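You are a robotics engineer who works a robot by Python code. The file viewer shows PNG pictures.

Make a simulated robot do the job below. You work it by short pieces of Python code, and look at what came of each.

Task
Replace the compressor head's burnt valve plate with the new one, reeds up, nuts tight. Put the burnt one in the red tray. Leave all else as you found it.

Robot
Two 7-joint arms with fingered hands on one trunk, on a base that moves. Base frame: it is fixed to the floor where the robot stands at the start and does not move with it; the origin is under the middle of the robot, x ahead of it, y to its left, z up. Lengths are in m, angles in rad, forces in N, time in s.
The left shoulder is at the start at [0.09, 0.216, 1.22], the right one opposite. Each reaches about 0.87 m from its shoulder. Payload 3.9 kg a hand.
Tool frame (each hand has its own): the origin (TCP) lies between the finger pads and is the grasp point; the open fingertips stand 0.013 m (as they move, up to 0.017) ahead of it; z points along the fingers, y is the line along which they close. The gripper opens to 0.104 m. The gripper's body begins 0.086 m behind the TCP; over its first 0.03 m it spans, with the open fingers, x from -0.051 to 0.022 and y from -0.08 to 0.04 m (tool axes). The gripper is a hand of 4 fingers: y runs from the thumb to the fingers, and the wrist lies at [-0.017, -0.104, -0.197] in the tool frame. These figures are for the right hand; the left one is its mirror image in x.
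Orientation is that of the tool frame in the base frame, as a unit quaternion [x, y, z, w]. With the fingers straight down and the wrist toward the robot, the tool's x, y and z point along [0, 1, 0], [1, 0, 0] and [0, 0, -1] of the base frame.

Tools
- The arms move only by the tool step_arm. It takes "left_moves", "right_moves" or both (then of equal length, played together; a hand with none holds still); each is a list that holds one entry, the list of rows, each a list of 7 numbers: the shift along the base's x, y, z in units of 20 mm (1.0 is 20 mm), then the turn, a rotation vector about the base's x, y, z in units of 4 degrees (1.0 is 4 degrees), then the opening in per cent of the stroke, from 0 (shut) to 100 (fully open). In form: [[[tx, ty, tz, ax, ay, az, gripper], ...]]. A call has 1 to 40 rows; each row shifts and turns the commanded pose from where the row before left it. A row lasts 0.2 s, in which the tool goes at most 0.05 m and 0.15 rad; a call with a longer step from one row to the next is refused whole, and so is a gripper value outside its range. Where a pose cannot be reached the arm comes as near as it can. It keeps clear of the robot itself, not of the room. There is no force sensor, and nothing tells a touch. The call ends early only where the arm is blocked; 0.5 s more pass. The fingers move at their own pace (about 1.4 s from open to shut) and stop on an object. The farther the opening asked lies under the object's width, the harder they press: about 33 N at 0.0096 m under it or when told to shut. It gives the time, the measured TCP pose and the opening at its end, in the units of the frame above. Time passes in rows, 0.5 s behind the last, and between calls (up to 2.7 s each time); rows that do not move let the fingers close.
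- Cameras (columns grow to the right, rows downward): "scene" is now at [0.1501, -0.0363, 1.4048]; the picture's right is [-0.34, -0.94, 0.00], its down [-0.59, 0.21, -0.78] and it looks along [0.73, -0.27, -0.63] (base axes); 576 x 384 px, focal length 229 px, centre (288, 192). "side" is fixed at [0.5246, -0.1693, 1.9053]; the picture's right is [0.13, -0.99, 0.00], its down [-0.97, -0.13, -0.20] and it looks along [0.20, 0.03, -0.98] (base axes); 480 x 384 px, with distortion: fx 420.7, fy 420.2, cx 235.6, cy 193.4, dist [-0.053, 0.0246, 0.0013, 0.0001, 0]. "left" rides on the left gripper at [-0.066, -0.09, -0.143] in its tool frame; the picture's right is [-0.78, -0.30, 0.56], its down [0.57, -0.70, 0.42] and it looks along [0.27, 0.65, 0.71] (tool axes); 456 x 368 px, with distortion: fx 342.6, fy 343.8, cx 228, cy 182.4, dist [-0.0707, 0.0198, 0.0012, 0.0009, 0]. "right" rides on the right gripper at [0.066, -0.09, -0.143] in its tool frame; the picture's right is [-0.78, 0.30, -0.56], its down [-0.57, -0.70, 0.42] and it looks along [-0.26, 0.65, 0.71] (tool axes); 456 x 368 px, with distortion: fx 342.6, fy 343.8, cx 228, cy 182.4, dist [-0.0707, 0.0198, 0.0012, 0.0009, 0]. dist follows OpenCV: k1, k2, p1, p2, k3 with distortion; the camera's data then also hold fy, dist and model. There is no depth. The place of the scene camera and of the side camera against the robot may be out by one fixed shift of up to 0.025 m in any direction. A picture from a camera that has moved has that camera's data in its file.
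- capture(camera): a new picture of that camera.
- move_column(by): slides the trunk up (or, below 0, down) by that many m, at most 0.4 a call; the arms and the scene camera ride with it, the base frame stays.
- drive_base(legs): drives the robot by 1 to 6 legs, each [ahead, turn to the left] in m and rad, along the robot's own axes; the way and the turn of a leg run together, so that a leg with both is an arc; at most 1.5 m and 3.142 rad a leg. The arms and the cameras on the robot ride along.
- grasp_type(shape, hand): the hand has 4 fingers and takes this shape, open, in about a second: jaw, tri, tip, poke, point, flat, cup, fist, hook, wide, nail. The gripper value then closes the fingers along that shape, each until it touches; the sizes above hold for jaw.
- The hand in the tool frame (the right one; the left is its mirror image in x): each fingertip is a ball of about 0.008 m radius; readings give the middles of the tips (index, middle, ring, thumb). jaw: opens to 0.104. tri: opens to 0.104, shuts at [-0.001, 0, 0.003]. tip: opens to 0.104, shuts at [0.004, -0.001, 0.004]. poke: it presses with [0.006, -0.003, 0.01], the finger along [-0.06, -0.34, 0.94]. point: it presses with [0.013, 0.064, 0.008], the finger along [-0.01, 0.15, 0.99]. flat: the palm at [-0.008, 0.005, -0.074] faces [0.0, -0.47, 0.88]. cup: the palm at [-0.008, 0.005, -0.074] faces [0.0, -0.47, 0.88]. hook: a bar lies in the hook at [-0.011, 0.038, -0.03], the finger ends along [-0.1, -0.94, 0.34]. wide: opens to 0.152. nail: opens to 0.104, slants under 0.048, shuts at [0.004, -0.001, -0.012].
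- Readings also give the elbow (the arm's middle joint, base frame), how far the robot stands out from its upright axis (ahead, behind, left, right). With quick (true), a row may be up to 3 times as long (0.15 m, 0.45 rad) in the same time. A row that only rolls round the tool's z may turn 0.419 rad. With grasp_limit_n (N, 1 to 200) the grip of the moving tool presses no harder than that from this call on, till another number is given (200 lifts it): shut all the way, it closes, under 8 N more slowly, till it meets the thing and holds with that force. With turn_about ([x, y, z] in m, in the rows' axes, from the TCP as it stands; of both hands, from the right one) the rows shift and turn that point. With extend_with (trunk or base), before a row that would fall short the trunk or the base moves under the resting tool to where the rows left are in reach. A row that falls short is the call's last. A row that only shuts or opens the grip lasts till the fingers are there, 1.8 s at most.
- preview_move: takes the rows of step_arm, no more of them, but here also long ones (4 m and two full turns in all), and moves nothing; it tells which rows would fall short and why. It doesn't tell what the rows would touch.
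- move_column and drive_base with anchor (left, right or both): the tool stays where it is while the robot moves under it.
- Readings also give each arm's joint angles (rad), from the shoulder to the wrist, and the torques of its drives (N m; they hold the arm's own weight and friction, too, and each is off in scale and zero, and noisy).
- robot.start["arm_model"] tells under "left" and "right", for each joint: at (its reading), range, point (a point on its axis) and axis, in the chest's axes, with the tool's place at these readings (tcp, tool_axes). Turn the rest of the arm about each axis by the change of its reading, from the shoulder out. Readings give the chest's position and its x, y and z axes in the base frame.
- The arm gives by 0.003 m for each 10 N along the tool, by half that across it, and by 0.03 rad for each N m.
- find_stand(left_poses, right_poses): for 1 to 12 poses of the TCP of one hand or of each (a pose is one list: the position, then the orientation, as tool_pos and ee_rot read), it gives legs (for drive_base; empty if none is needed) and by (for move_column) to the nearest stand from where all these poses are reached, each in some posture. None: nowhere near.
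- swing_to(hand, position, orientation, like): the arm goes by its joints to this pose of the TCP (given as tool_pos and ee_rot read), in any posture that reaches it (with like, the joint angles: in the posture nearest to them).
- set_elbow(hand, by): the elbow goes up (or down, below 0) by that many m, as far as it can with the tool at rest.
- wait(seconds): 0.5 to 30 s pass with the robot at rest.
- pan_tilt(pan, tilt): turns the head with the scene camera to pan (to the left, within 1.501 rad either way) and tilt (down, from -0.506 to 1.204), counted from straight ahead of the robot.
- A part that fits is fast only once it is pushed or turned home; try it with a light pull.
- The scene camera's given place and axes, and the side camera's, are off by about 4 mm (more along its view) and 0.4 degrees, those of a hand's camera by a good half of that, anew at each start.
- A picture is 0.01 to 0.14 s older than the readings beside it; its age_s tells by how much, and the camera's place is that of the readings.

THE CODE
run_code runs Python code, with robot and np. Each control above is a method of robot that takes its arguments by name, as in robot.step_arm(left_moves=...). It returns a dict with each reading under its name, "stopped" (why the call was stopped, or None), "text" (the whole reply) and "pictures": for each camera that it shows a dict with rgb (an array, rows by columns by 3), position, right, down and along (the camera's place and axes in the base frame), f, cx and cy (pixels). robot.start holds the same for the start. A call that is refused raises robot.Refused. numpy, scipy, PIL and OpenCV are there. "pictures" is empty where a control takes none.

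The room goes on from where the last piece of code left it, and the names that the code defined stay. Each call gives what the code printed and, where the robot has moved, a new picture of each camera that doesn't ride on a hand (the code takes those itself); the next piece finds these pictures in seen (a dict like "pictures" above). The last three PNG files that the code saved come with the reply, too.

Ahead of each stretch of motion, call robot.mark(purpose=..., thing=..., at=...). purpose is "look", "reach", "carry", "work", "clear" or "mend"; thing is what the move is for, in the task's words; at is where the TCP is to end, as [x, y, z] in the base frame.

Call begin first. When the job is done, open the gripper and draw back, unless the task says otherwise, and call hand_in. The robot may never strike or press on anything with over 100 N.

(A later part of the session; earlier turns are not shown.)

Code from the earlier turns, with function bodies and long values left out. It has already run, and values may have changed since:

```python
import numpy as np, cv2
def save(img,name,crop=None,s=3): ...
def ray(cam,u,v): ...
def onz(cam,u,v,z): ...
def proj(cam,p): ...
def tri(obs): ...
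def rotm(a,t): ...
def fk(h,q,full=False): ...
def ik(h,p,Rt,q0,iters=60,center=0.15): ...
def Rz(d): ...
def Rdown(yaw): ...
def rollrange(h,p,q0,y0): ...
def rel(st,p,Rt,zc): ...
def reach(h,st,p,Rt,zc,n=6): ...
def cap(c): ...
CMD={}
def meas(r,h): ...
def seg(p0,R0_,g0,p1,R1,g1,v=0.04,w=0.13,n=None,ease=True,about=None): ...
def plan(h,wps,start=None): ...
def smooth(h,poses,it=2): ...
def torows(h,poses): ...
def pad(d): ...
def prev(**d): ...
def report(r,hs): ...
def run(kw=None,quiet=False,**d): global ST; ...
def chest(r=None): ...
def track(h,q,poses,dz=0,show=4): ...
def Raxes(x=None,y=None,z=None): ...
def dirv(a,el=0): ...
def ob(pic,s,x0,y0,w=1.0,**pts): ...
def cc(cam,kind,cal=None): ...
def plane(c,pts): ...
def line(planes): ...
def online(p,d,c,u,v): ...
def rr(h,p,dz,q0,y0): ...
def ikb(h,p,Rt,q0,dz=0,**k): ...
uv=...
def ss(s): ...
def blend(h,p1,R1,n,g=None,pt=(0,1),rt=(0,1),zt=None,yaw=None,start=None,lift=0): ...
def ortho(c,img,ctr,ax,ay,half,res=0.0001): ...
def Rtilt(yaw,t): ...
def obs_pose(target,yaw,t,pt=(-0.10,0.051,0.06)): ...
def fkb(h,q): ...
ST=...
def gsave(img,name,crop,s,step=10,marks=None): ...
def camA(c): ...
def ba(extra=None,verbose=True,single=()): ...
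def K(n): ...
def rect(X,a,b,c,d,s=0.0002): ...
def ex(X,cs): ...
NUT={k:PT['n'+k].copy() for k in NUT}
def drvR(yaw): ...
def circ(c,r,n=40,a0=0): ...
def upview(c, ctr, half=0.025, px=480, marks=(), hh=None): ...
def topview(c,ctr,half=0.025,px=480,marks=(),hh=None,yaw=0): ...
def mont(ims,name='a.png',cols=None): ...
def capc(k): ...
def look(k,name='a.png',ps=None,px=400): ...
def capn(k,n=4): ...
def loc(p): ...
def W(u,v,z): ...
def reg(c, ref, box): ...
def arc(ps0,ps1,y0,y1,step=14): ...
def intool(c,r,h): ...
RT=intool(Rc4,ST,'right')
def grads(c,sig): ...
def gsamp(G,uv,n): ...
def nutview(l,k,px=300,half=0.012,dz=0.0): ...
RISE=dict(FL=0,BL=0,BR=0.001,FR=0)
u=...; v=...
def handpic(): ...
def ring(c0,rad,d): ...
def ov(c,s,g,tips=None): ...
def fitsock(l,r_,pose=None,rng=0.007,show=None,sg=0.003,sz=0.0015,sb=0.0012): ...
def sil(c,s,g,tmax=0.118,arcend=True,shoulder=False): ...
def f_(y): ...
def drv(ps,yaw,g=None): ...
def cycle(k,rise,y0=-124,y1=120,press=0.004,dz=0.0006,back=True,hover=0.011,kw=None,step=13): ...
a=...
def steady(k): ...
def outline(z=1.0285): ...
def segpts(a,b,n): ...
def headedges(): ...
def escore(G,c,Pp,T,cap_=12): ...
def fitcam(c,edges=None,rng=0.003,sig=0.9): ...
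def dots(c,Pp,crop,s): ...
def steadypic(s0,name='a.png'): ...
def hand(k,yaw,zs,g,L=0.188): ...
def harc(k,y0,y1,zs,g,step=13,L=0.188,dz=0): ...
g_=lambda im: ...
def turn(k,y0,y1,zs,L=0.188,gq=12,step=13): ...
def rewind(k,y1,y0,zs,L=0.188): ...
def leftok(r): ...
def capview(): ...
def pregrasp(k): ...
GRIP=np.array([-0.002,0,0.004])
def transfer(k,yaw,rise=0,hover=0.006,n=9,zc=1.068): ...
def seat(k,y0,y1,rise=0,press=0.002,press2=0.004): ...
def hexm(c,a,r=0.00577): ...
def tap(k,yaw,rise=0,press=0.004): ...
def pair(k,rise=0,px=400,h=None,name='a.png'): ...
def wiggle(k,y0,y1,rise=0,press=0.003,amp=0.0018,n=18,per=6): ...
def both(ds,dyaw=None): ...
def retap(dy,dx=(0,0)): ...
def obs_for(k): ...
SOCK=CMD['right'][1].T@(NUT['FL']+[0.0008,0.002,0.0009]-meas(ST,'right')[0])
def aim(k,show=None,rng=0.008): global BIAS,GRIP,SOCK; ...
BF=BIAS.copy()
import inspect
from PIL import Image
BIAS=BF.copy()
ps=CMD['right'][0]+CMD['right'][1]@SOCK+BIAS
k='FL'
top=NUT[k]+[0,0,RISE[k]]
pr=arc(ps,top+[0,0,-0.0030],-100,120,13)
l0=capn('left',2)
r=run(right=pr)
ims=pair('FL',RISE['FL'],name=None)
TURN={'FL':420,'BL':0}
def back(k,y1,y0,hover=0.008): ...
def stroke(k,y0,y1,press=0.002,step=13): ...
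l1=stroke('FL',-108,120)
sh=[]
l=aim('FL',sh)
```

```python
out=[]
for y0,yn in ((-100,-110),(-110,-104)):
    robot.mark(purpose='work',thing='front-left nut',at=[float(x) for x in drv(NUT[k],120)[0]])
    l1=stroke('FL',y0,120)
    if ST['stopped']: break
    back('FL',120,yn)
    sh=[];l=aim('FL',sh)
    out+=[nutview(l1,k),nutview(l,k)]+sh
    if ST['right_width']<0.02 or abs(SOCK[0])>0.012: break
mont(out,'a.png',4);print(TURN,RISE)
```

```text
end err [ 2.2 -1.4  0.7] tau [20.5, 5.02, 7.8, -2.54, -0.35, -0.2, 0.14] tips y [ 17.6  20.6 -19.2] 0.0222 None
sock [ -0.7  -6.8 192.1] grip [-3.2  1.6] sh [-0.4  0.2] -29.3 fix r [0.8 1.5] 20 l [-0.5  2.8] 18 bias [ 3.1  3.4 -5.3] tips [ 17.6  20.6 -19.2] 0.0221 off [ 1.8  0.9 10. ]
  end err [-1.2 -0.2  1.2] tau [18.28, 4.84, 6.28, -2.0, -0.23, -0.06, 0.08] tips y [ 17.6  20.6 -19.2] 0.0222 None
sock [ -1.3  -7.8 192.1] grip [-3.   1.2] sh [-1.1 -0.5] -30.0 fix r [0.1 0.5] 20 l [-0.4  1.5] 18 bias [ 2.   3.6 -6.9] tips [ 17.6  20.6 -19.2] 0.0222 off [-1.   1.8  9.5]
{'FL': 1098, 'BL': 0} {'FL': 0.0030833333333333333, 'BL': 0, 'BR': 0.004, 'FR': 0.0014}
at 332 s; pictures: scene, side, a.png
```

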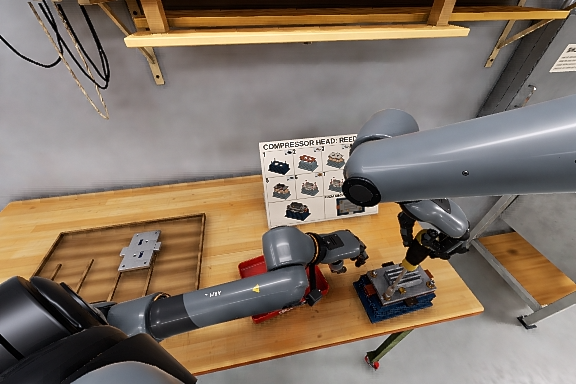

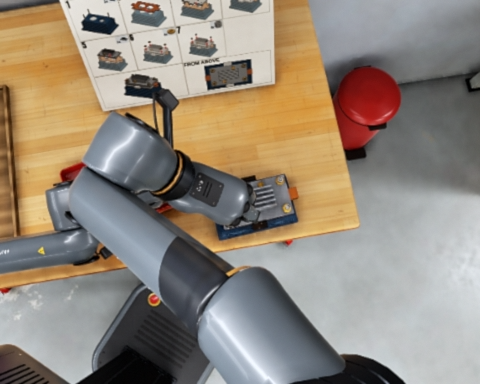

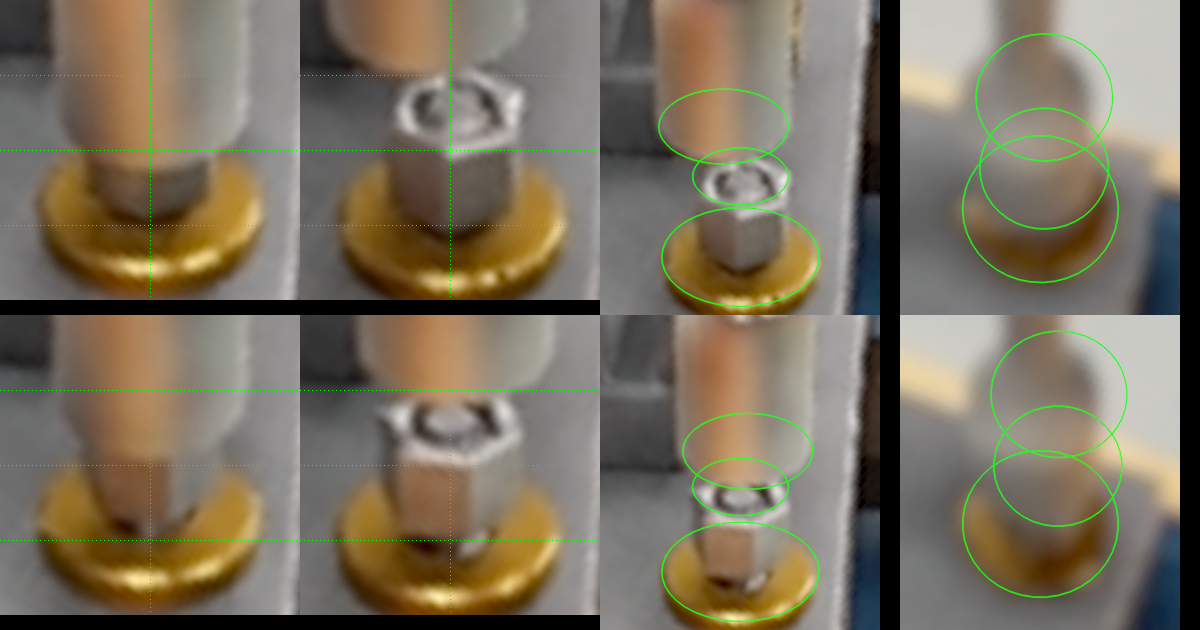

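```python
q0=np.array(ST['left_joint angles'])
for k_ in ['FL','BL','BR','FR']:
    p=NUT[k_]+[0,0,0.012]
    q,e=ikb('left',p,Rdown(-50),q0,iters=80)
    res=[]
    for sgn in (-1,1):
        qq=q.copy();last=-50
        for y in np.arange(-50,-50+sgn*220,sgn*5):
            q2,e=ikb('left',p,Rdown(y),qq,iters=25)
            if e>1e-3 or np.abs(q2-qq).max()>0.45: break
            qq=q2;last=y
        res.append((last,np.round(qq,2)))
    print(k_,np.round(q,2),res)
```

```text
FL [ 0.28  0.33 -0.89  2.03  0.06 -1.38  0.63] [(np.int64(-265), array([ 1.53,  0.21, -1.67,  1.35,  1.83, -1.77, -2.78])), (np.int64(35), array([ 0.25, -0.33, -0.75,  1.45, -0.74, -1.98,  1.67]))]
BL [ 0.33  0.43 -0.8   2.    0.2  -1.32  0.58] [(np.int64(-265), array([ 1.51,  0.28, -1.69,  1.3 ,  1.78, -1.78, -2.91])), (np.int64(40), array([ 0.35, -0.27, -0.62,  1.41, -0.67, -1.97,  1.68]))]
BR [ 0.74  0.3  -0.96  1.54  0.36 -1.17  0.73] [(np.int64(-150), array([ 1.33, -0.02, -0.87,  0.37,  1.67, -1.49, -1.67])), (np.int64(55), array([ 1.37, -0.19, -1.46,  0.61,  1.05, -1.78,  2.48]))]
FR [ 0.75  0.25 -1.06  1.59  0.3  -1.23  0.87] [(np.int64(-160), array([ 1.29, -0.  , -1.  ,  0.6 ,  1.74, -1.5 , -1.63])), (np.int64(60), array([ 1.47, -0.34, -1.65,  0.49,  1.36, -1.78,  2.61]))]
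at 332 s; pictures: none, as the robot has not moved
```

```python
top=NUT[k]+[0,0,RISE[k]]
pr=arc(top+[0,0,0.004],top+[0,0,0.004],-104,175,13)
r=prev(right=pr)
q=track('right',np.array(ST['right_joint angles']),pr,show=3)
```

```text
every row is in reach
right fingertips at the last pose, as now bent (base frame): [[0.618, -0.157, 1.24], [0.616, -0.138, 1.24], [0.646, -0.122, 1.306], [0.655, -0.152, 1.239]]
   2 [ 2.26  0.67 -1.92  2.17  1.7  -1.49  2.65] 0.0
   5 [ 1.95  0.98 -1.77  2.42  1.12 -1.43  2.17] 0.0
   7 [ 1.71  1.18 -1.64  2.48  0.9  -1.23  1.7 ] 0.0112
   8 [ 1.61  1.26 -1.57  2.48  0.89 -1.08  1.44] 0.017
   9 [ 1.54  1.32 -1.5   2.48  0.96 -0.93  1.16] 0.0072
   11 [ 1.48  1.36 -1.4   2.41  1.38 -0.72  0.45] 0.0
   14 [ 1.3   1.19 -1.08  2.11  2.05 -1.01 -0.61] 0.0
   17 [ 1.24  0.89 -0.92  1.79  2.17 -1.55 -1.19] 0.0
   20 [ 1.48  0.72 -1.15  1.55  2.3  -1.85 -1.76] 0.0
   23 [ 1.7   0.63 -1.41  1.49  2.34 -1.94 -2.21] 0.0
at 332 s; pictures: scene, side
```

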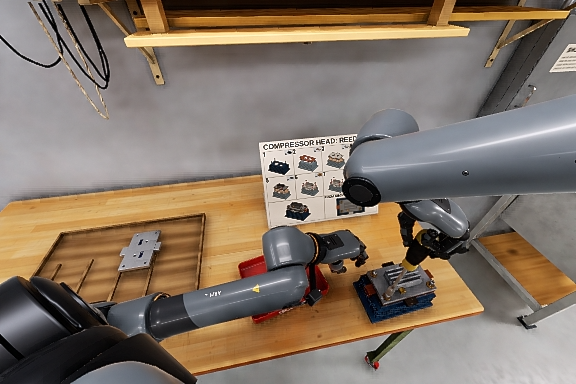

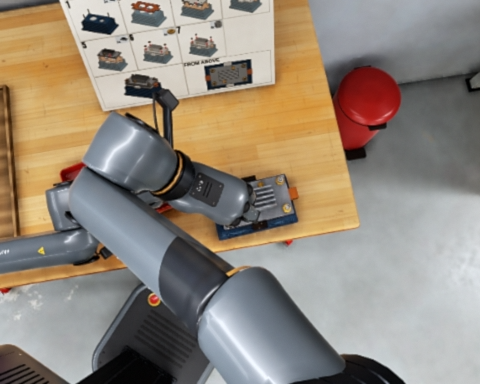

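```python
robot.mark(purpose='work',thing='front-left nut',at=[float(x) for x in drv(NUT[k],160)[0]])
l1=stroke('FL',-104,160,press=0.001)
print(ST['right_joint angles'])
top=NUT[k]+[0,0,RISE[k]]
if not ST['stopped']:
    r=run(right=[drv(top+[0,0,z],160) for z in (0.001,0.006,0.012)])
l=capn('left',2)
mont([nutview(l1,k),nutview(l,k),nutview(l,'FR'),nutview(l,'BL')],'a.png',4);print(TURN,RISE)
```

```text
end err [ 0.9 -2.3 -0.3] tau [22.21, 6.5, 7.73, -1.73, -0.05, -0.63, 0.17] tips y [ 17.6  20.6 -19.2] 0.0221 None
[1.689, 0.668, -1.44, 1.475, 2.412, -1.826, -2.053]
right p [ 0.6355 -0.1504  1.2508] err mm [ 2.2  2.  -5.7] rot err deg [0.05 0.13 0.21] w 0.0221 
   q [1.703, 0.675, -1.422, 1.473, 2.426, -1.843, -2.037] tau [21.85, 6.4, 7.7, -1.9, -0.04, -0.7, 0.16]
{'FL': 1362, 'BL': 0} {'FL': 0.0038166666666666666, 'BL': 0, 'BR': 0.004, 'FR': 0.0014}
at 339 s; pictures: scene, side, a.png
```

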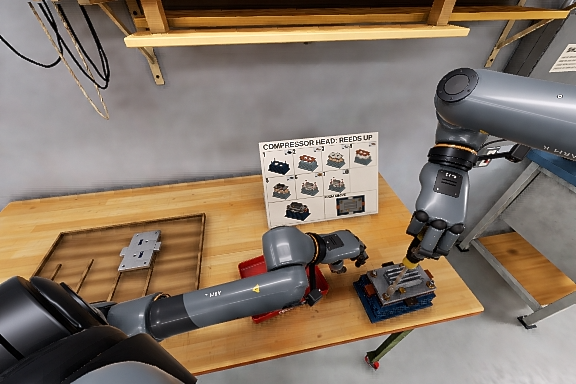

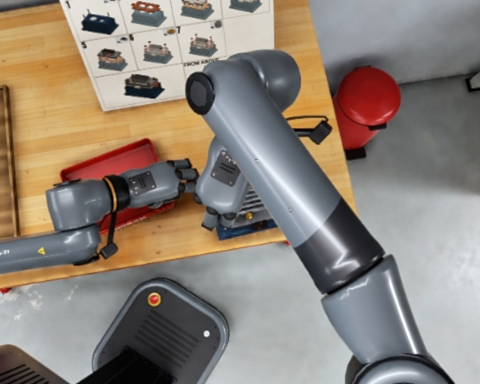

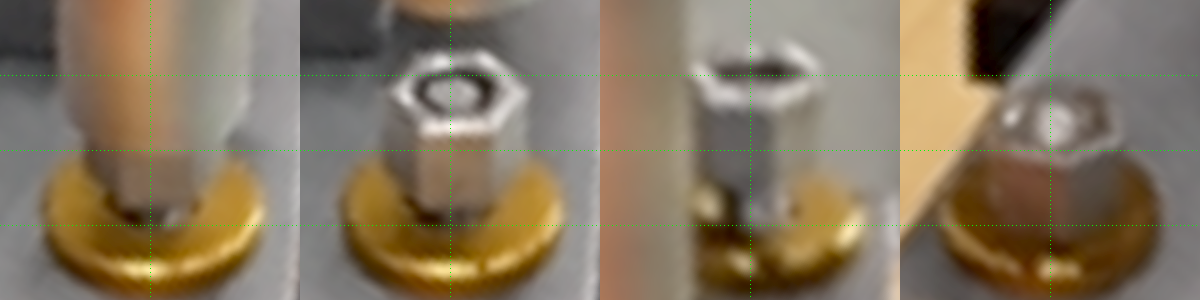

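```python
lc,d,f=fitcam(l,rng=0.004,sig=0.8);print(d,f)
out=[]
for k_ in ['FL','BL','FR','BR']:
    w=NUT[k_]-lc['position'];print(k_,'elev',np.degrees(np.arcsin(-w[2]/np.linalg.norm(w))),np.linalg.norm(w))
    rz={'FL':0.0038,'BL':0,'FR':0.0037,'BR':0.004}[k_]
    out.append(g_(upview(lc,NUT[k_]+[0,0,-0.003],half=0.012,px=360,marks=[circ(NUT[k_]+[0,0,rz],0.0053),circ(NUT[k_]-[0,0,0.0105],0.0093)])))
mont(out,'a.png',4)
print(obs_for('BL'))
```

```text
[-0.0006  0.0013  0.    ] 18.601229593812935
FL elev 37.292401351029724 0.24821554123661993
BL elev 35.41218466358892 0.25960710331604636
FR elev 25.10139776855523 0.3545305852757549
BR elev 24.51799780057604 0.36259983930411477
(array([ 0.7333, -0.0298,  1.0861]), array([[ 0.8572,  0.484 ,  0.1762],
       [ 0.515 , -0.8055, -0.2932],
       [ 0.    ,  0.342 , -0.9397]]))
at 339 s; pictures: a.png
```

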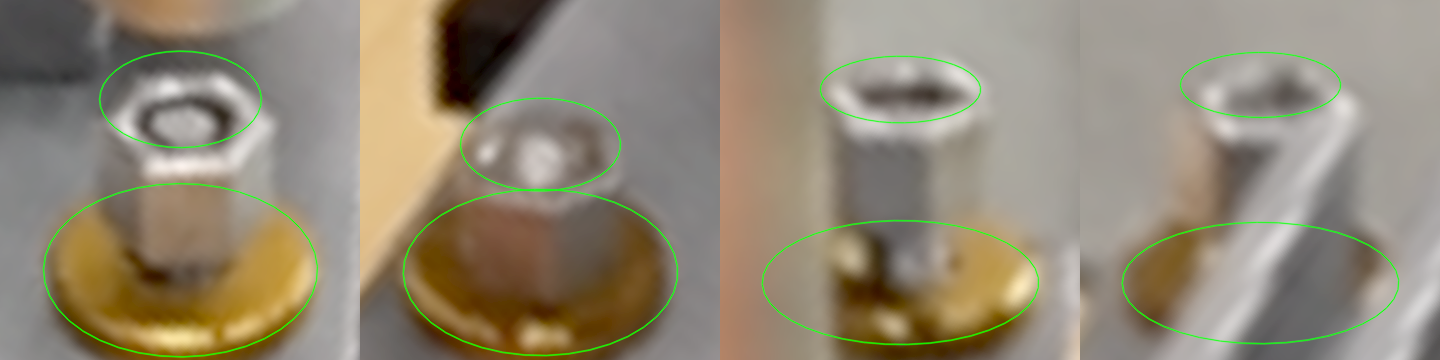

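```python
RISE['FL']=0.003;TURN['FL']=1080
robot.mark(purpose='work',thing='front-left nut',at=[float(x) for x in drv(NUT[k],160)[0]])
top=NUT[k]+[0,0,RISE[k]]
r=run(right=arc(top+[0,0,0.012],top+[0,0,0.008],160,-108,18),quiet=True)
sh=[];l=aim('FL',sh)
def risefit(l,k,show=None):
    lc,d,f=fitcam(l,rng=0.004,sig=0.8);ims=[]
    for k_ in k:
        ims.append(g_(upview(lc,NUT[k_]+[0,0,-0.004],half=0.012,px=360,marks=[circ(NUT[k_]+[0,0,RISE[k_]-0.001],0.0053),circ(NUT[k_]-[0,0,0.0115],0.0093)])))
    return ims
if not r['stopped'] and abs(SOCK[0])<0.01:
    l1=stroke('FL',-108,160,press=0.0015)
    top=NUT[k]+[0,0,RISE[k]]
    if not ST['stopped']:
        r=run(right=[drv(top+[0,0,z],160) for z in (0.001,0.006,0.012)])
    l=capn('left',3)
    mont(sh+[nutview(l1,k)]+risefit(l,['FL','BL']),'a.png',5);print(TURN,RISE)
```

```text
sock [ -3.2  -7.8 192.5] grip [-3.1  2.1] sh [-2. -0.] -29.0 fix r [1.4 2.3] 20 l [-0.7  1.4] 18 bias [ 2.7  5.6 -6.5] tips [ 17.6  20.  -19.8] 0.0221 off [-0.1  2.8 11. ]
  end err [-1.3 -3.2  2.8] tau [17.55, 4.48, 4.88, -1.51, -0.68, 0.19, 0.05] tips y [ 17.6  20.  -19.8] 0.0226 None
right p [ 0.6349 -0.152   1.2487] err mm [ 2.1  2.5 -7.8] rot err deg [ 0.39 -0.27  0.1 ] w 0.0226 
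   q [1.703, 0.682, -1.422, 1.48, 2.423, -1.843, -2.033] tau [21.28, 5.49, 7.59, -2.49, -0.14, -0.74, 0.11]
{'FL': 1348, 'BL': 0} {'FL': 0.0037444444444444443, 'BL': 0, 'BR': 0.004, 'FR': 0.0014}
at 351 s; pictures: scene, side, a.png
```

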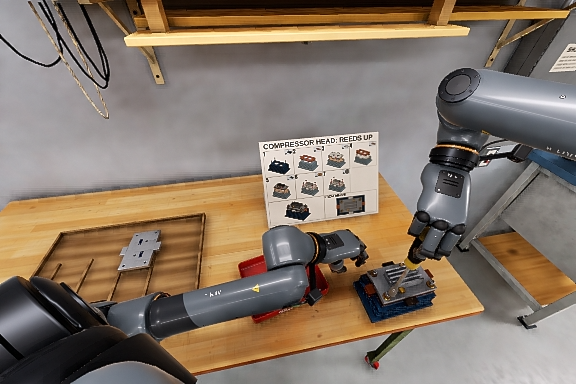

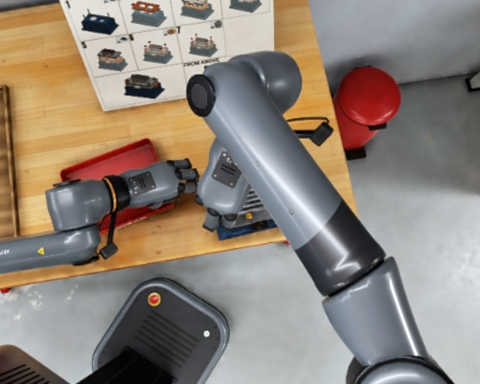

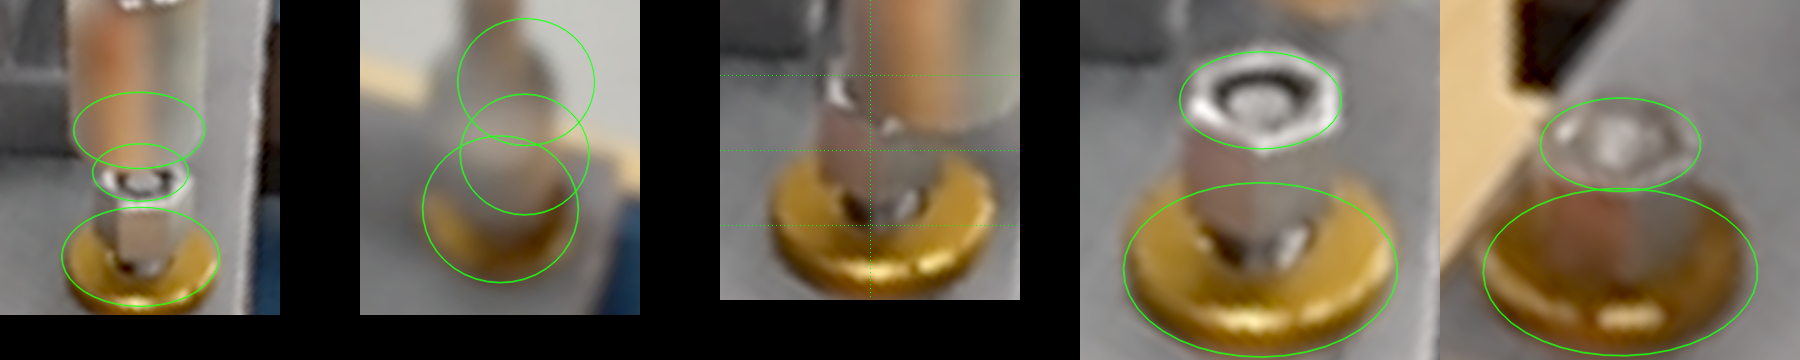

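```python
k='BL'
ps0=CMD['right'][0]+CMD['right'][1]@SOCK+BIAS
BIAS=np.array([0.0023,0.0035,-0.006])
ps0=CMD['right'][0]+CMD['right'][1]@SOCK+BIAS
robot.mark(purpose='reach',thing='back-left nut',at=[float(x) for x in drv(NUT[k]+[0,0,0.008],-108)[0]])
n=20;s=np.array([ss(i/n) for i in range(1,n+1)]);w=np.r_[0.4,0.75,np.ones(n-4),0.75,0.4];sy=np.cumsum(w)/w.sum()
ps1=NUT[k]+[0,0,0.008]
pr=[drv(ps0+(ps1-ps0)*a+[0,0,0.004*np.sin(np.pi*a)],160-268*b) for a,b in zip(s,sy)]
r=run(right=pr)
sh=[];l=aim('BL',sh)
mont(sh+risefit(l,['FL','BL']),'a.png',4)
```

```text
Traceback (most recent call last):
  File "code117", line 9, in <module>
    r=run(right=pr)
  File "code9", line 48, in run
    r=robot.step_arm(**{h+'_moves':[torows(h,v[i:i+40])] for h,v in d.items()},**(kw or {}));ST=r
Refused: row 4 steps farther than a row can; nothing moved
at 351 s; pictures: scene, side
```

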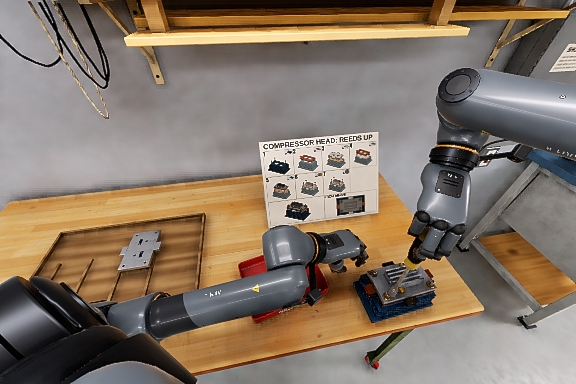

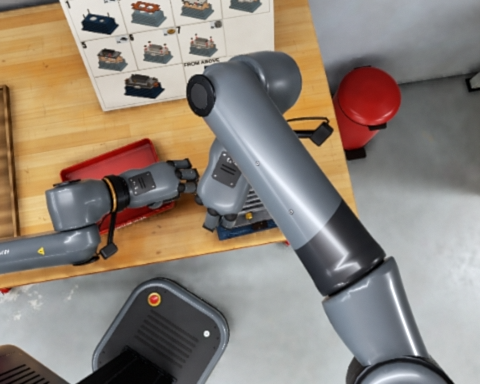

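```python
def hop(k,y0,y1,hover=0.008,n=7,lift=0.004):
    ps0=CMD['right'][0]+CMD['right'][1]@SOCK+BIAS;ps1=NUT[k]+[0,0,RISE[k]+hover];sg=np.sign(y1-y0);pr=[];y=y0
    for i in range(1,n+1):
        a=ss(i/n);y+=sg*min(abs(y1-y),(4 if i==1 else 8.2));pr.append(drv(ps0+(ps1-ps0)*a+[0,0,lift*np.sin(np.pi*a)],y))
    if abs(y1-y)>0.1:
        m=int(np.ceil(abs(y1-y)/17))+1;w=np.r_[0.75,np.ones(max(m-3,0)),0.75,0.4][-m:];s=np.cumsum(w)/w.sum()
        pr+=[drv(ps1,y+(y1-y)*a) for a in s]
    return pr
r=run(right=hop('BL',160,-108))
sh=[];l=aim('BL',sh)
mont(sh+risefit(l,['FL','BL']),'a.png',4)
```

```text
right p [ 0.6935 -0.1265  1.2408] err mm [ 1.5  0.1 -7.4] rot err deg [0.15 0.14 0.03] w 0.023 
   q [2.093, 0.38, -1.815, 1.604, 1.958, -1.758, 2.873] tau [18.42, 9.19, 5.73, -4.73, -1.47, -1.4, 0.06]
sock [ -0.9  -5.3 193.5] grip [-2.3  1.6] sh [-0.8  0.1] -30.7 fix r [1.5 2.3] 18 l [-0.4  1.6] 19 bias [ 2.4  2.7 -7.4] tips [ 17.6  20.  -19.8] 0.023 off [-0.  -4.3  5.8]
at 356 s; pictures: scene, side, a.png
```

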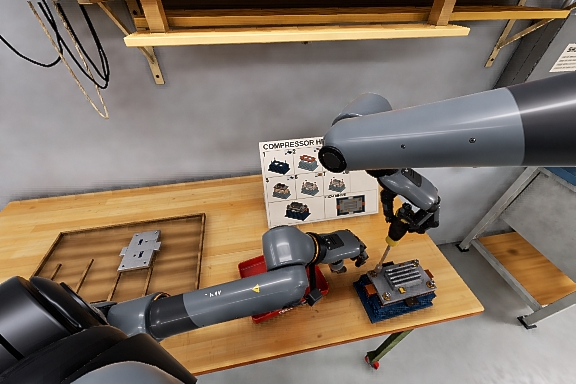

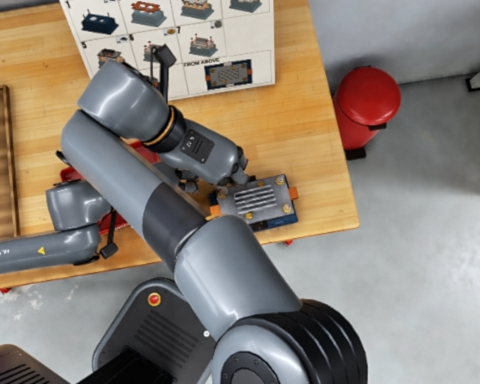

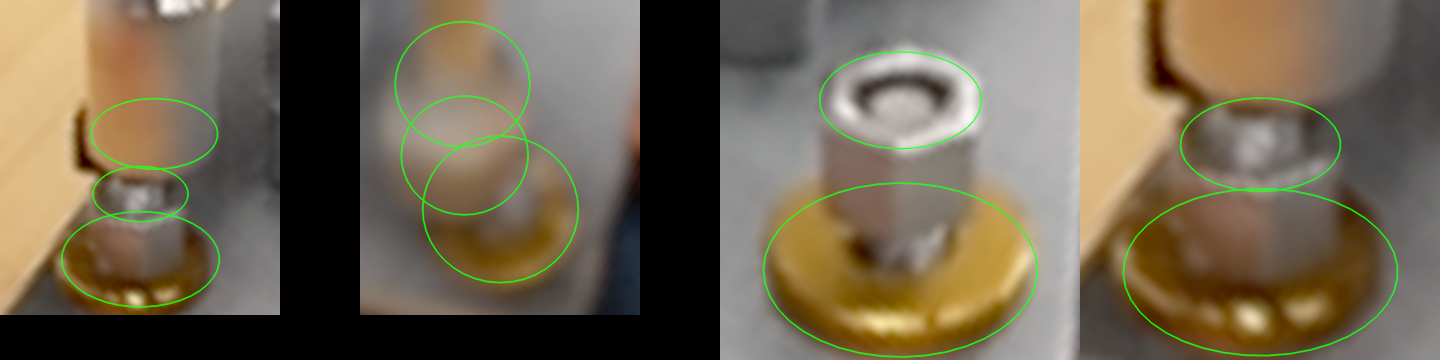

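```python
def stroke(k,y0,y1,press=0.002,step=13):
    top=NUT[k]+[0,0,RISE[k]];dz=0.001*(y1-y0)/360
    p,Rm,g=drv(top+[0,0,0.004],y0)
    far=np.linalg.norm((p+Rm@SOCK-CMD['right'][0]-CMD['right'][1]@SOCK)[:2])>0.002
    dn=plan('right',[dict(p=p,R=Rm,g=g,about=SOCK,n=2 if far else 1,ease=False)])+[drv(top+[0,0,z],y0) for z in (0.001,-press)]
    tu=arc(top+[0,0,-press],top+[0,0,-press+dz],y0,y1,step)
    r=run(right=dn+tu,quiet=True);p,Rm=meas(r,'right');ft=np.array(r['right_fingertips'])*1e3
    print('  end err',np.round((p-CMD['right'][0]-BIAS)*1e3,1),'tau',r['right_joint torques'],'tips y',ft[[0,1,3],1],r['right_width'],r['stopped'])
    RISE[k]+=dz;TURN[k]+=y1-y0
    return capn('left',2)
top=NUT[k]
prev(right=arc(top,top,-108,160,13))
robot.mark(purpose='work',thing='back-left nut',at=[float(x) for x in drv(NUT[k],160)[0]])
l0=l
l1=stroke('BL',-108,160,press=0.002)
print(ST['right_joint angles'])
mont([nutview(l0,k),nutview(l1,k)],'a.png',4)
```

```text
every row is in reach
right fingertips at the last pose, as now bent (base frame): [[0.672, -0.129, 1.232], [0.676, -0.111, 1.233], [0.707, -0.102, 1.299], [0.71, -0.134, 1.232]]
  end err [-0.6 -1.5 -1.6] tau [22.11, 6.07, 6.87, -1.47, -0.34, -0.56, 0.15] tips y [ 17.6  21.3 -19.8] 0.0229 None
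[1.672, 0.435, -1.377, 1.136, 2.318, -1.922, -2.105]
at 362 s; pictures: scene, side, a.png
```

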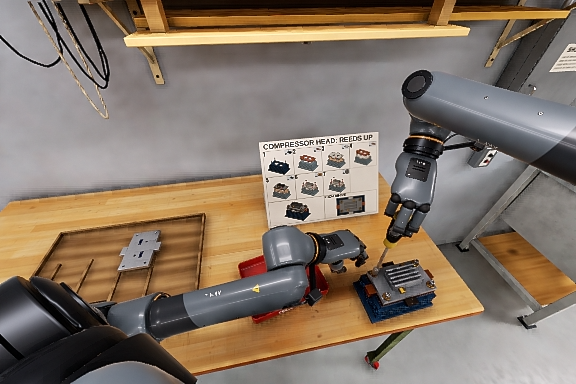

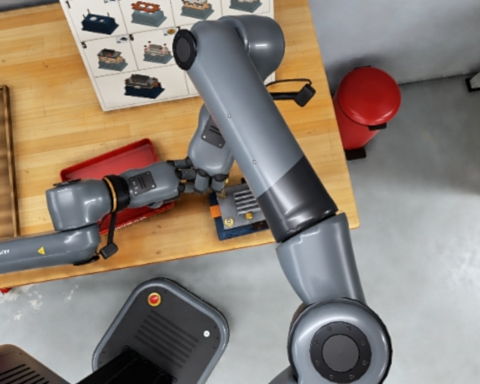

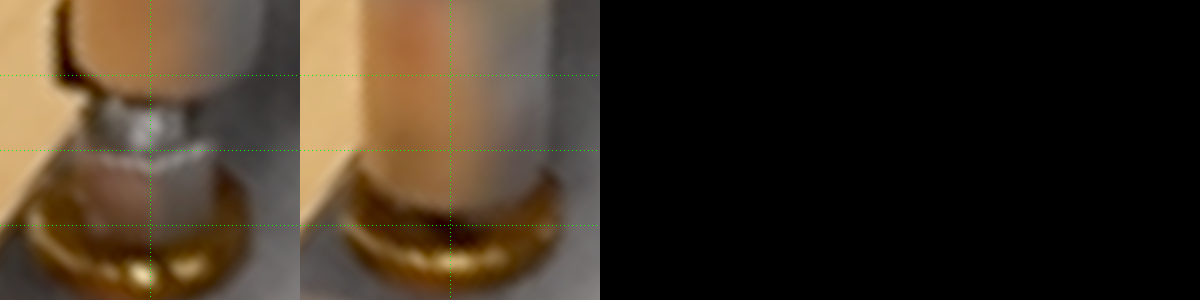

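```python
def back(k,y1,y0,hover=0.008):
    top=NUT[k]+[0,0,RISE[k]]
    pr=[drv(top+[0,0,z],y1) for z in (0.002,0.008)]+arc(top+[0,0,hover],top+[0,0,hover],y1,y0,18)
    r=run(right=pr,quiet=True)
    if r['stopped']: print(r['stopped'])
    return r
out=[]
robot.mark(purpose='work',thing='back-left nut',at=[float(x) for x in drv(NUT[k],160)[0]])
for y0 in (-104,-110):
    back(k,160,y0,0.009)
    sh=[];l=aim(k,sh)
    out+=sh+risefit(l,[k])
    if ST['stopped'] or ST['right_width']<0.02 or abs(SOCK[0])>0.012 or SOCK[2]>0.2: break
    l1=stroke(k,y0,160,press=0.0015);out.append(nutview(l1,k))
    if ST['stopped']: break
mont(out,'a.png',4);print(TURN,RISE)
```

```text
sock [ -1.3  -6.9 193.7] grip [-2.6  1.9] sh [-0.6 -0.1] -30.8 fix r [1.1 2.8] 18 l [-0.5  2. ] 20 bias [ 1.7  4.9 -8.6] tips [ 17.6  20.5 -18.5] 0.0229 off [0.7 3.8 8.2]
  end err [-1.4 -1.8  2.7] tau [18.66, 4.56, 4.37, -1.02, -0.79, 0.18, -0.01] tips y [ 17.6  20.5 -18.5] 0.0233 None
sock [ -2.8  -9.4 196.9] grip [-2.2  3.4] sh [-3.2 -0. ] -29.9 fix r [1.4 2.6] 18 l [-1.   3.4] 19 bias [ 4.4  2.4 -8.5] tips [ 17.6  20.3 -18.1] 0.0217 off [ 2.1 -0.5  7.3]
  end err [-3.6 -0.6 -0.6] tau [19.73, 6.23, 3.1, -5.26, 0.64, 0.36, -0.02] tips y [ 17.6  20.8 -18.6] 0.022 None
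{'FL': 1348, 'BL': 802} {'FL': 0.0037444444444444443, 'BL': 0.002227777777777778, 'BR': 0.004, 'FR': 0.0014}
at 383 s; pictures: scene, side, a.png
```

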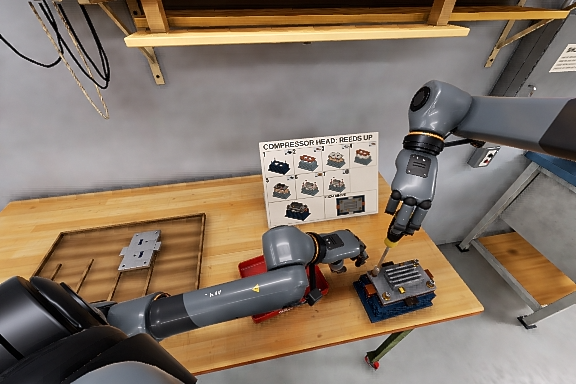

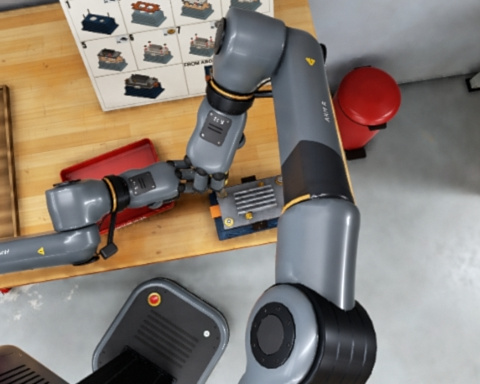

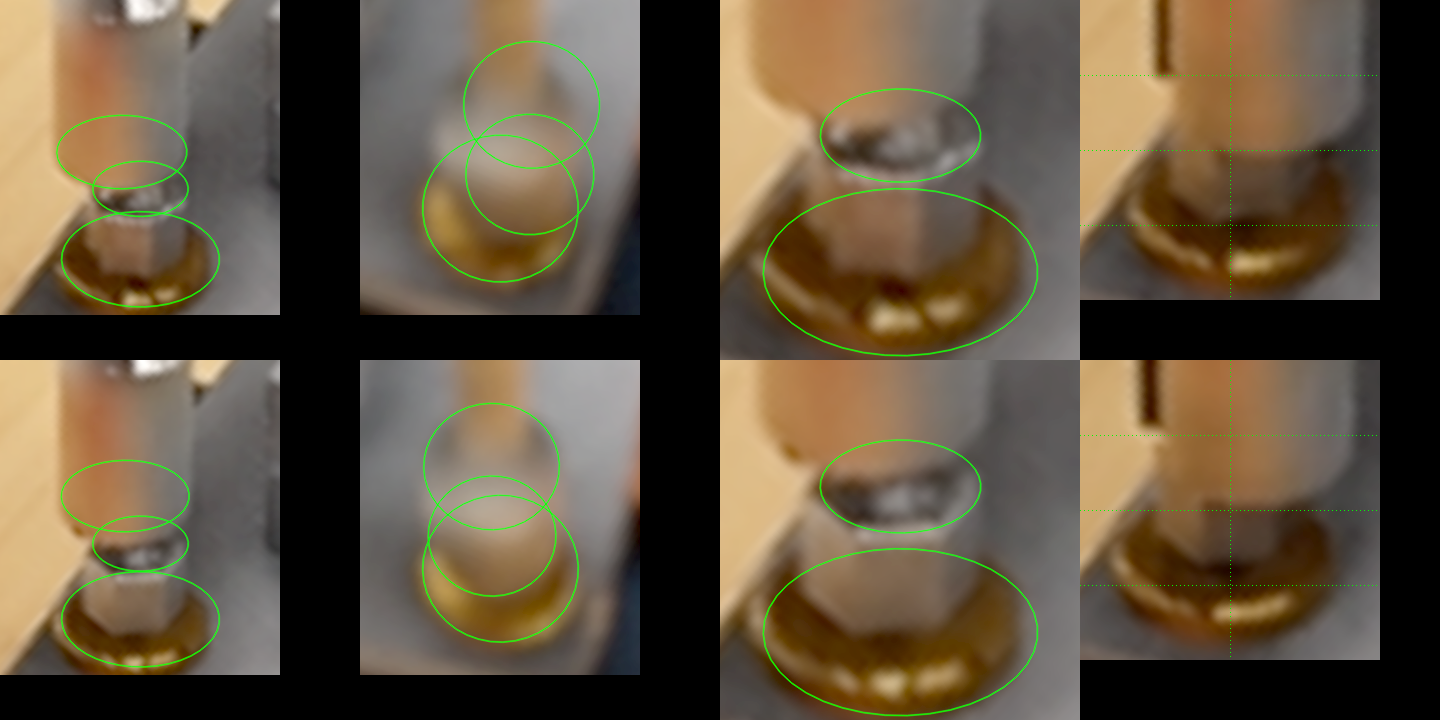

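```python
print(ST['right_joint angles'],ST['right_elbow'],ST['right_fingertips'],SOCK,BIAS)
rr=capn('right',3);s=capn('scene',3)
pm,Rm=meas(ST,'right')
uv=proj(s,np.array([pm]))[0];u,v=uv.astype(int)
a=cv2.resize(s['rgb'][v-50:v+70,u-60:u+60],None,fx=6,fy=6,interpolation=cv2.INTER_CUBIC)
mont([g_(a),g_(cv2.resize(rr['rgb'],None,fx=2,fy=2,interpolation=cv2.INTER_CUBIC))],'a.png')
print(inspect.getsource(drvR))
```

```text
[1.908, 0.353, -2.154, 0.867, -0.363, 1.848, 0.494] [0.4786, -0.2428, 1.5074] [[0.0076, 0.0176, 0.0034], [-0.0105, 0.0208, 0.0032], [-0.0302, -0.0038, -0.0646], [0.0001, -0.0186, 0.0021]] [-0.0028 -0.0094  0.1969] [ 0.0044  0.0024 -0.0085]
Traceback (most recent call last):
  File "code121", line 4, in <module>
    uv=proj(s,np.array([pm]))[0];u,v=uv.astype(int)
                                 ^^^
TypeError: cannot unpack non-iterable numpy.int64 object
at 383 s; pictures: none, as the robot has not moved
```

```python
u,v=np.ravel(proj(s,pm)).astype(int)
a=cv2.resize(s['rgb'][v-50:v+70,u-60:u+60],None,fx=6,fy=6,interpolation=cv2.INTER_CUBIC)
mont([g_(a),g_(cv2.resize(rr['rgb'],None,fx=2,fy=2,interpolation=cv2.INTER_CUBIC))],'a.png')
print(ST['text'])
```

```text
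clock: 383.4
left_tool_pos: [0.6769, -0.0504, 1.0862]
left_ee_rot: [0.949, 0.261, 0.047, 0.169]
left_width: 0.0196
left_shape: jaw
left_fingertips: [[-0.008, 0.0186, 0.0037], [0.0113, 0.0174, 0.0041], [0.031, 0.0183, 0.0001], [0.0, -0.0191, 0.0028]]
left_joint angles: [-0.084, 0.686, -0.625, 2.328, 0.187, -0.829, 0.363]
left_joint torques: [3.91, 3.26, 1.97, 8.83, -0.75, 0.76, -0.04]
left_elbow: [0.4476, 0.4005, 1.1696]
right_tool_pos: [0.6888, -0.1278, 1.2388]
right_ee_rot: [-0.576, 0.817, 0.023, -0.018]
right_width: 0.022
right_shape: tri
right_fingertips: [[0.0076, 0.0176, 0.0034], [-0.0105, 0.0208, 0.0032], [-0.0302, -0.0038, -0.0646], [0.0001, -0.0186, 0.0021]]
right_joint angles: [1.908, 0.353, -2.154, 0.867, -0.363, 1.848, 0.494]
right_joint torques: [19.73, 6.23, 3.1, -5.26, 0.64, 0.36, -0.02]
right_elbow: [0.4786, -0.2428, 1.5074]
right joints allow a turn about the tool's z of: [2.443, -3.84]
trunk travel left (down, up): [-0.859, 0.081]
robot x, y, heading: [0.223, 0.0733, -0.43]
stands out: [0.703, 0.244, 0.47, 0.285]
chest position: [0.221, 0.0752, 1.4052]
chest axes: [[0.9087, -0.4174, 0.0003], [0.4174, 0.9087, 0.0001], [-0.0003, 0.0, 1.0]]
head pan, tilt: [0.548, 0.749]
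at 383 s; pictures: a.png
```

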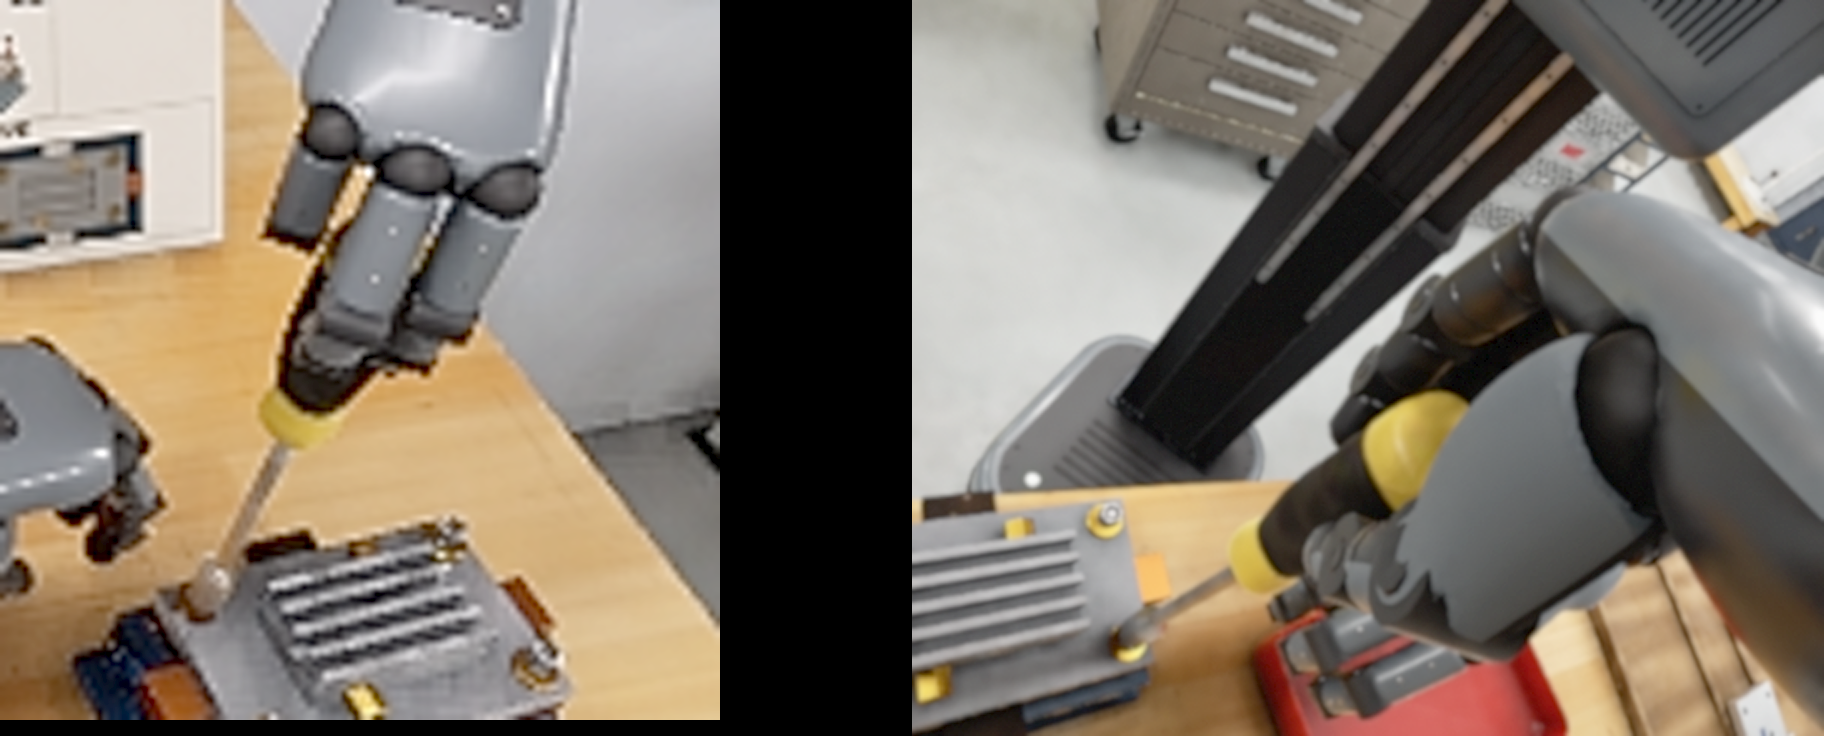

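```python
rt=dict(RT);rt['rgb']=rr['rgb']
im=cv2.resize(rr['rgb'],None,fx=3,fy=3,interpolation=cv2.INTER_CUBIC);im=g_(im).copy()
ax=(SOCK-GRIP)/np.linalg.norm(SOCK-GRIP)
for dz_,rad in ((0,0.0073),(0.022,0.0073),(0.125,0.012),(0.146,0.012),(0.195,0.0155),(0.228,0.012)):
    c_=SOCK-ax*dz_;P_=np.array([c_+rad*np.array([np.cos(t),np.sin(t),0]) for t in np.linspace(0,2*np.pi,40)])
    cv2.polylines(im,[np.round(proj(rt,P_)*3).astype(np.int32).reshape(-1,1,2)],False,(0,255,0),1,cv2.LINE_AA)
for t in ST['right_fingertips']:
    cv2.circle(im,tuple(np.round(np.ravel(proj(rt,np.array(t)))*3).astype(int)),4,(255,0,0),-1)
Image.fromarray(im[450:1100,200:1000]).save('a.png')
```

```text
at 383 s; pictures: a.png
```

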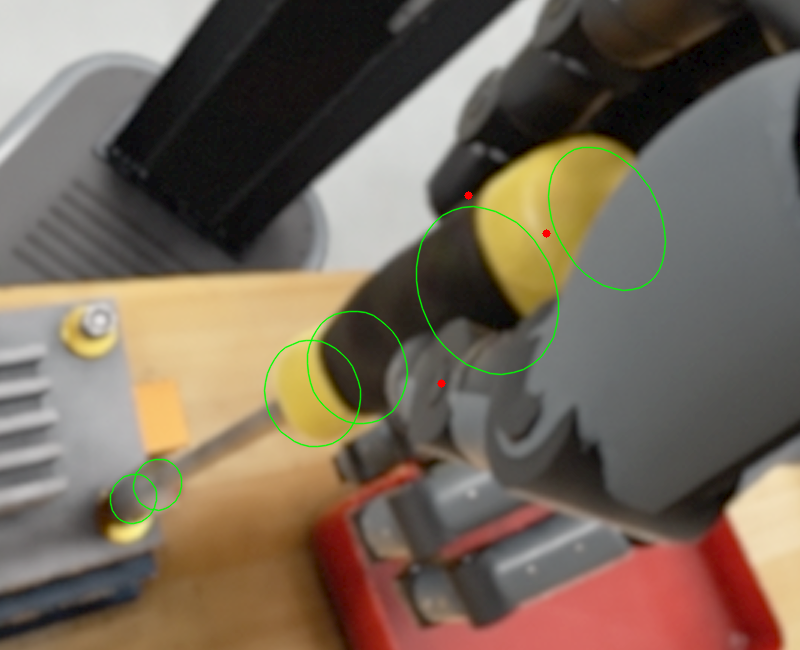

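```python
top=NUT[k]+[0,0,RISE[k]+0.009]
print('back to -104');r=prev(right=arc(top,top,160,-104,18))
print('back to 0');r=prev(right=arc(top,top,160,0,18))
print('on to 280');r=prev(right=arc(top,top,160,280,18))
q=track('right',np.array(ST['right_joint angles']),arc(top,top,160,-104,14),show=2)
```

```text
back to -104
every row is in reach
right fingertips at the last pose, as now bent (base frame): [[0.695, -0.141, 1.247], [0.675, -0.14, 1.247], [0.663, -0.108, 1.312], [0.695, -0.104, 1.245]]
back to 0
every row is in reach
right fingertips at the last pose, as now bent (base frame): [[0.702, -0.114, 1.247], [0.706, -0.133, 1.247], [0.677, -0.152, 1.312], [0.666, -0.122, 1.245]]
on to 280
every row is in reach
right fingertips at the last pose, as now bent (base frame): [[0.701, -0.137, 1.247], [0.683, -0.144, 1.247], [0.659, -0.119, 1.312], [0.686, -0.103, 1.245]]
   1 [ 1.8   0.5  -1.87  0.95 -0.48  1.79  0.84] 0.0
   3 [ 1.69  0.71 -1.71  1.18 -0.51  1.5   1.28] 0.0
   5 [ 1.62  0.92 -1.62  1.45 -0.6   1.15  1.71] 0.0
   7 [ 1.67  1.08 -1.67  1.69 -0.74  0.79  2.2 ] 0.0
   9 [ 2.07  1.1  -2.09  1.89 -0.85  0.4   2.82] 0.0
   11 [ 2.62  0.75 -2.54  2.21  0.4  -0.15  2.31] 0.0697
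   13 [ 2.15  0.93 -1.97  2.3   1.07 -1.03  1.91] 0.0
   15 [ 1.98  0.78 -1.73  2.18  1.25 -1.49  2.22] 0.0
   17 [ 2.1   0.58 -1.77  1.96  1.6  -1.63  2.55] 0.0
   19 [ 2.24  0.4  -1.9   1.71  1.98 -1.64  2.74] 0.0
   20 [ 2.27  0.35 -1.94  1.65  2.07 -1.64  2.77] 0.0
at 383 s; pictures: scene, side
```

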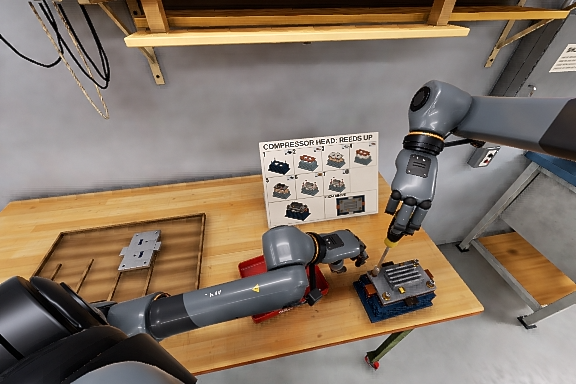

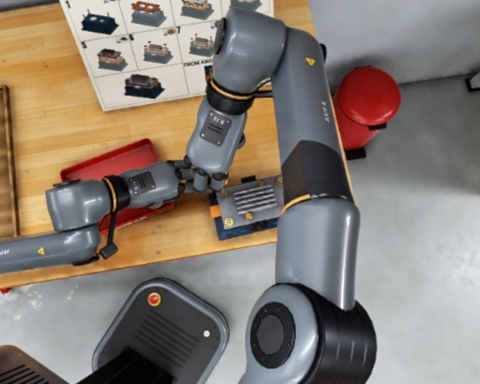

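```python
robot.mark(purpose='work',thing='back-left nut',at=[float(x) for x in drv(NUT[k],20)[0]])
back(k,160,14,0.009)
print(ST['right_joint angles'])
sh=[];l=aim(k,sh)
mont(sh+risefit(l,[k,'FL']),'a.png',4)
top=NUT[k]+[0,0,RISE[k]]
r=prev(right=arc(top,top,14,285,13))
q=track('right',np.array(ST['right_joint angles']),arc(top,top,14,285,13),show=2)
```

```text
[2.485, 0.845, -2.536, 2.204, 0.487, -0.164, 2.023]
sock [ -2.4  -8.8 196.5] grip [-2.   1.6] sh [2.  0.4] -29.7 fix r [-0.5  1.1] 20 l [0.3 1.5] 19 bias [  2.3   2.4 -10.6] tips [ 17.6  20.8 -18.6] 0.0219 off [-1.4  1.1  9.6]
every row is in reach
right fingertips at the last pose, as now bent (base frame): [[0.703, -0.136, 1.239], [0.686, -0.144, 1.239], [0.66, -0.122, 1.305], [0.686, -0.103, 1.238]]
   1 [ 2.43  0.91 -2.49  2.18  0.79 -0.02  1.47] 0.0
   2 [ 2.4   0.88 -2.54  2.07  0.56  0.22  1.5 ] 0.0055
   3 [ 2.26  0.94 -2.43  1.91  0.17  0.44  1.65] 0.0
   5 [ 1.85  0.96 -1.96  1.58 -0.35  0.9   1.68] 0.0
   7 [ 1.67  0.8  -1.71  1.3  -0.52  1.33  1.44] 0.0
   9 [ 1.67  0.6  -1.68  1.04 -0.59  1.67  1.1 ] 0.0
   11 [ 1.75  0.42 -1.8   0.84 -0.63  1.91  0.69] 0.0
   13 [ 1.89  0.29 -2.    0.79 -0.66  1.98  0.23] 0.013
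   14 [ 1.95  0.26 -2.06  0.81 -0.71  1.98  0.02] 0.0112
   15 [ 1.99  0.25 -2.05  0.87 -0.82  1.98 -0.15] 0.0016
   17 [ 2.08  0.28 -2.03  1.06 -1.01  1.87 -0.46] 0.0001
   19 [ 2.16  0.36 -1.98  1.3  -1.21  1.7  -0.7 ] 0.0
   21 [ 2.17  0.48 -1.9   1.51 -1.43  1.57 -0.9 ] 0.0
   22 [ 2.16  0.51 -1.88  1.56 -1.48  1.54 -0.94] 0.0
at 387 s; pictures: scene, side, a.png
```

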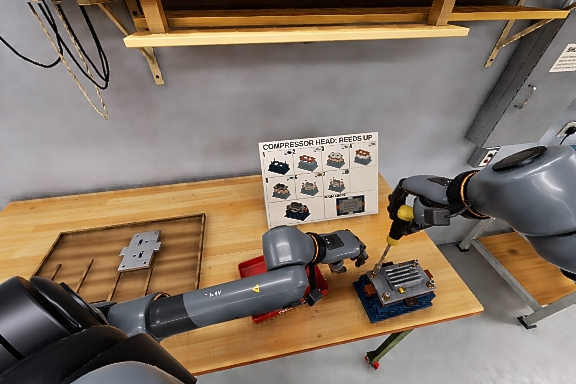

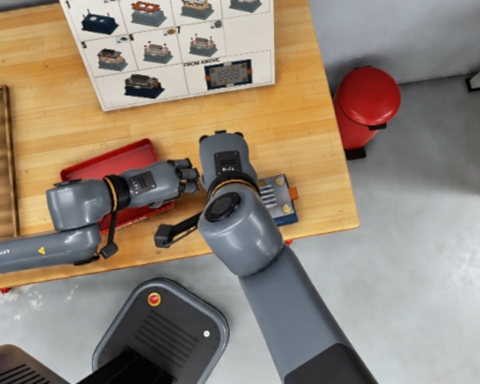

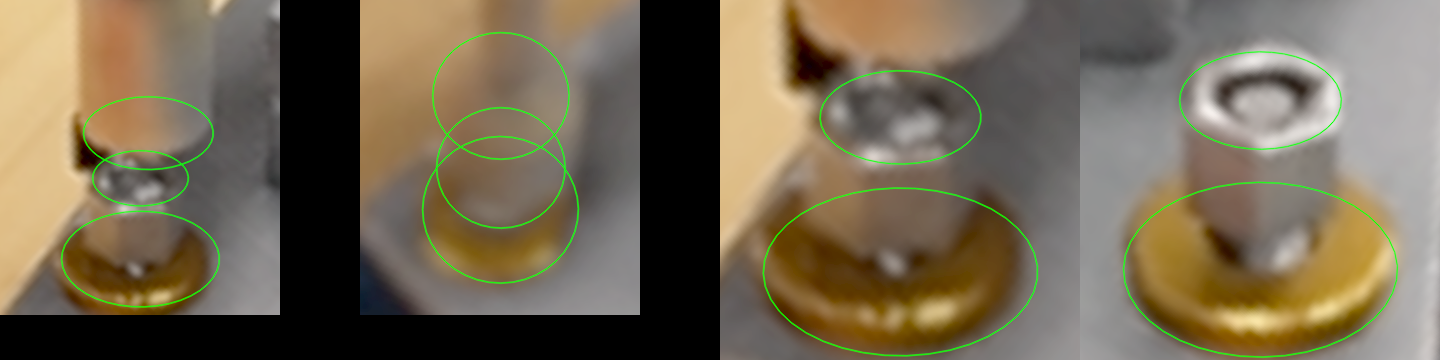

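```python
robot.mark(purpose='work',thing='back-left nut',at=[float(x) for x in drv(NUT[k],285)[0]])
l1=stroke(k,14,285,press=0.0015)
print(ST['right_joint angles'])
mont([nutview(l1,k)],'a.png',4);print(TURN,RISE)
```

```text
end err [-0.4  0.4 -1.5] tau [17.98, 8.61, 3.94, -6.17, -0.17, 0.52, 0.13] tips y [ 16.8  19.9 -18.6] 0.0209 None
[2.307, 0.424, -2.075, 1.55, -1.307, 1.372, -0.956]
{'FL': 1348, 'BL': 1073} {'FL': 0.0037444444444444443, 'BL': 0.0029805555555555557, 'BR': 0.004, 'FR': 0.0014}
at 392 s; pictures: scene, side, a.png
```

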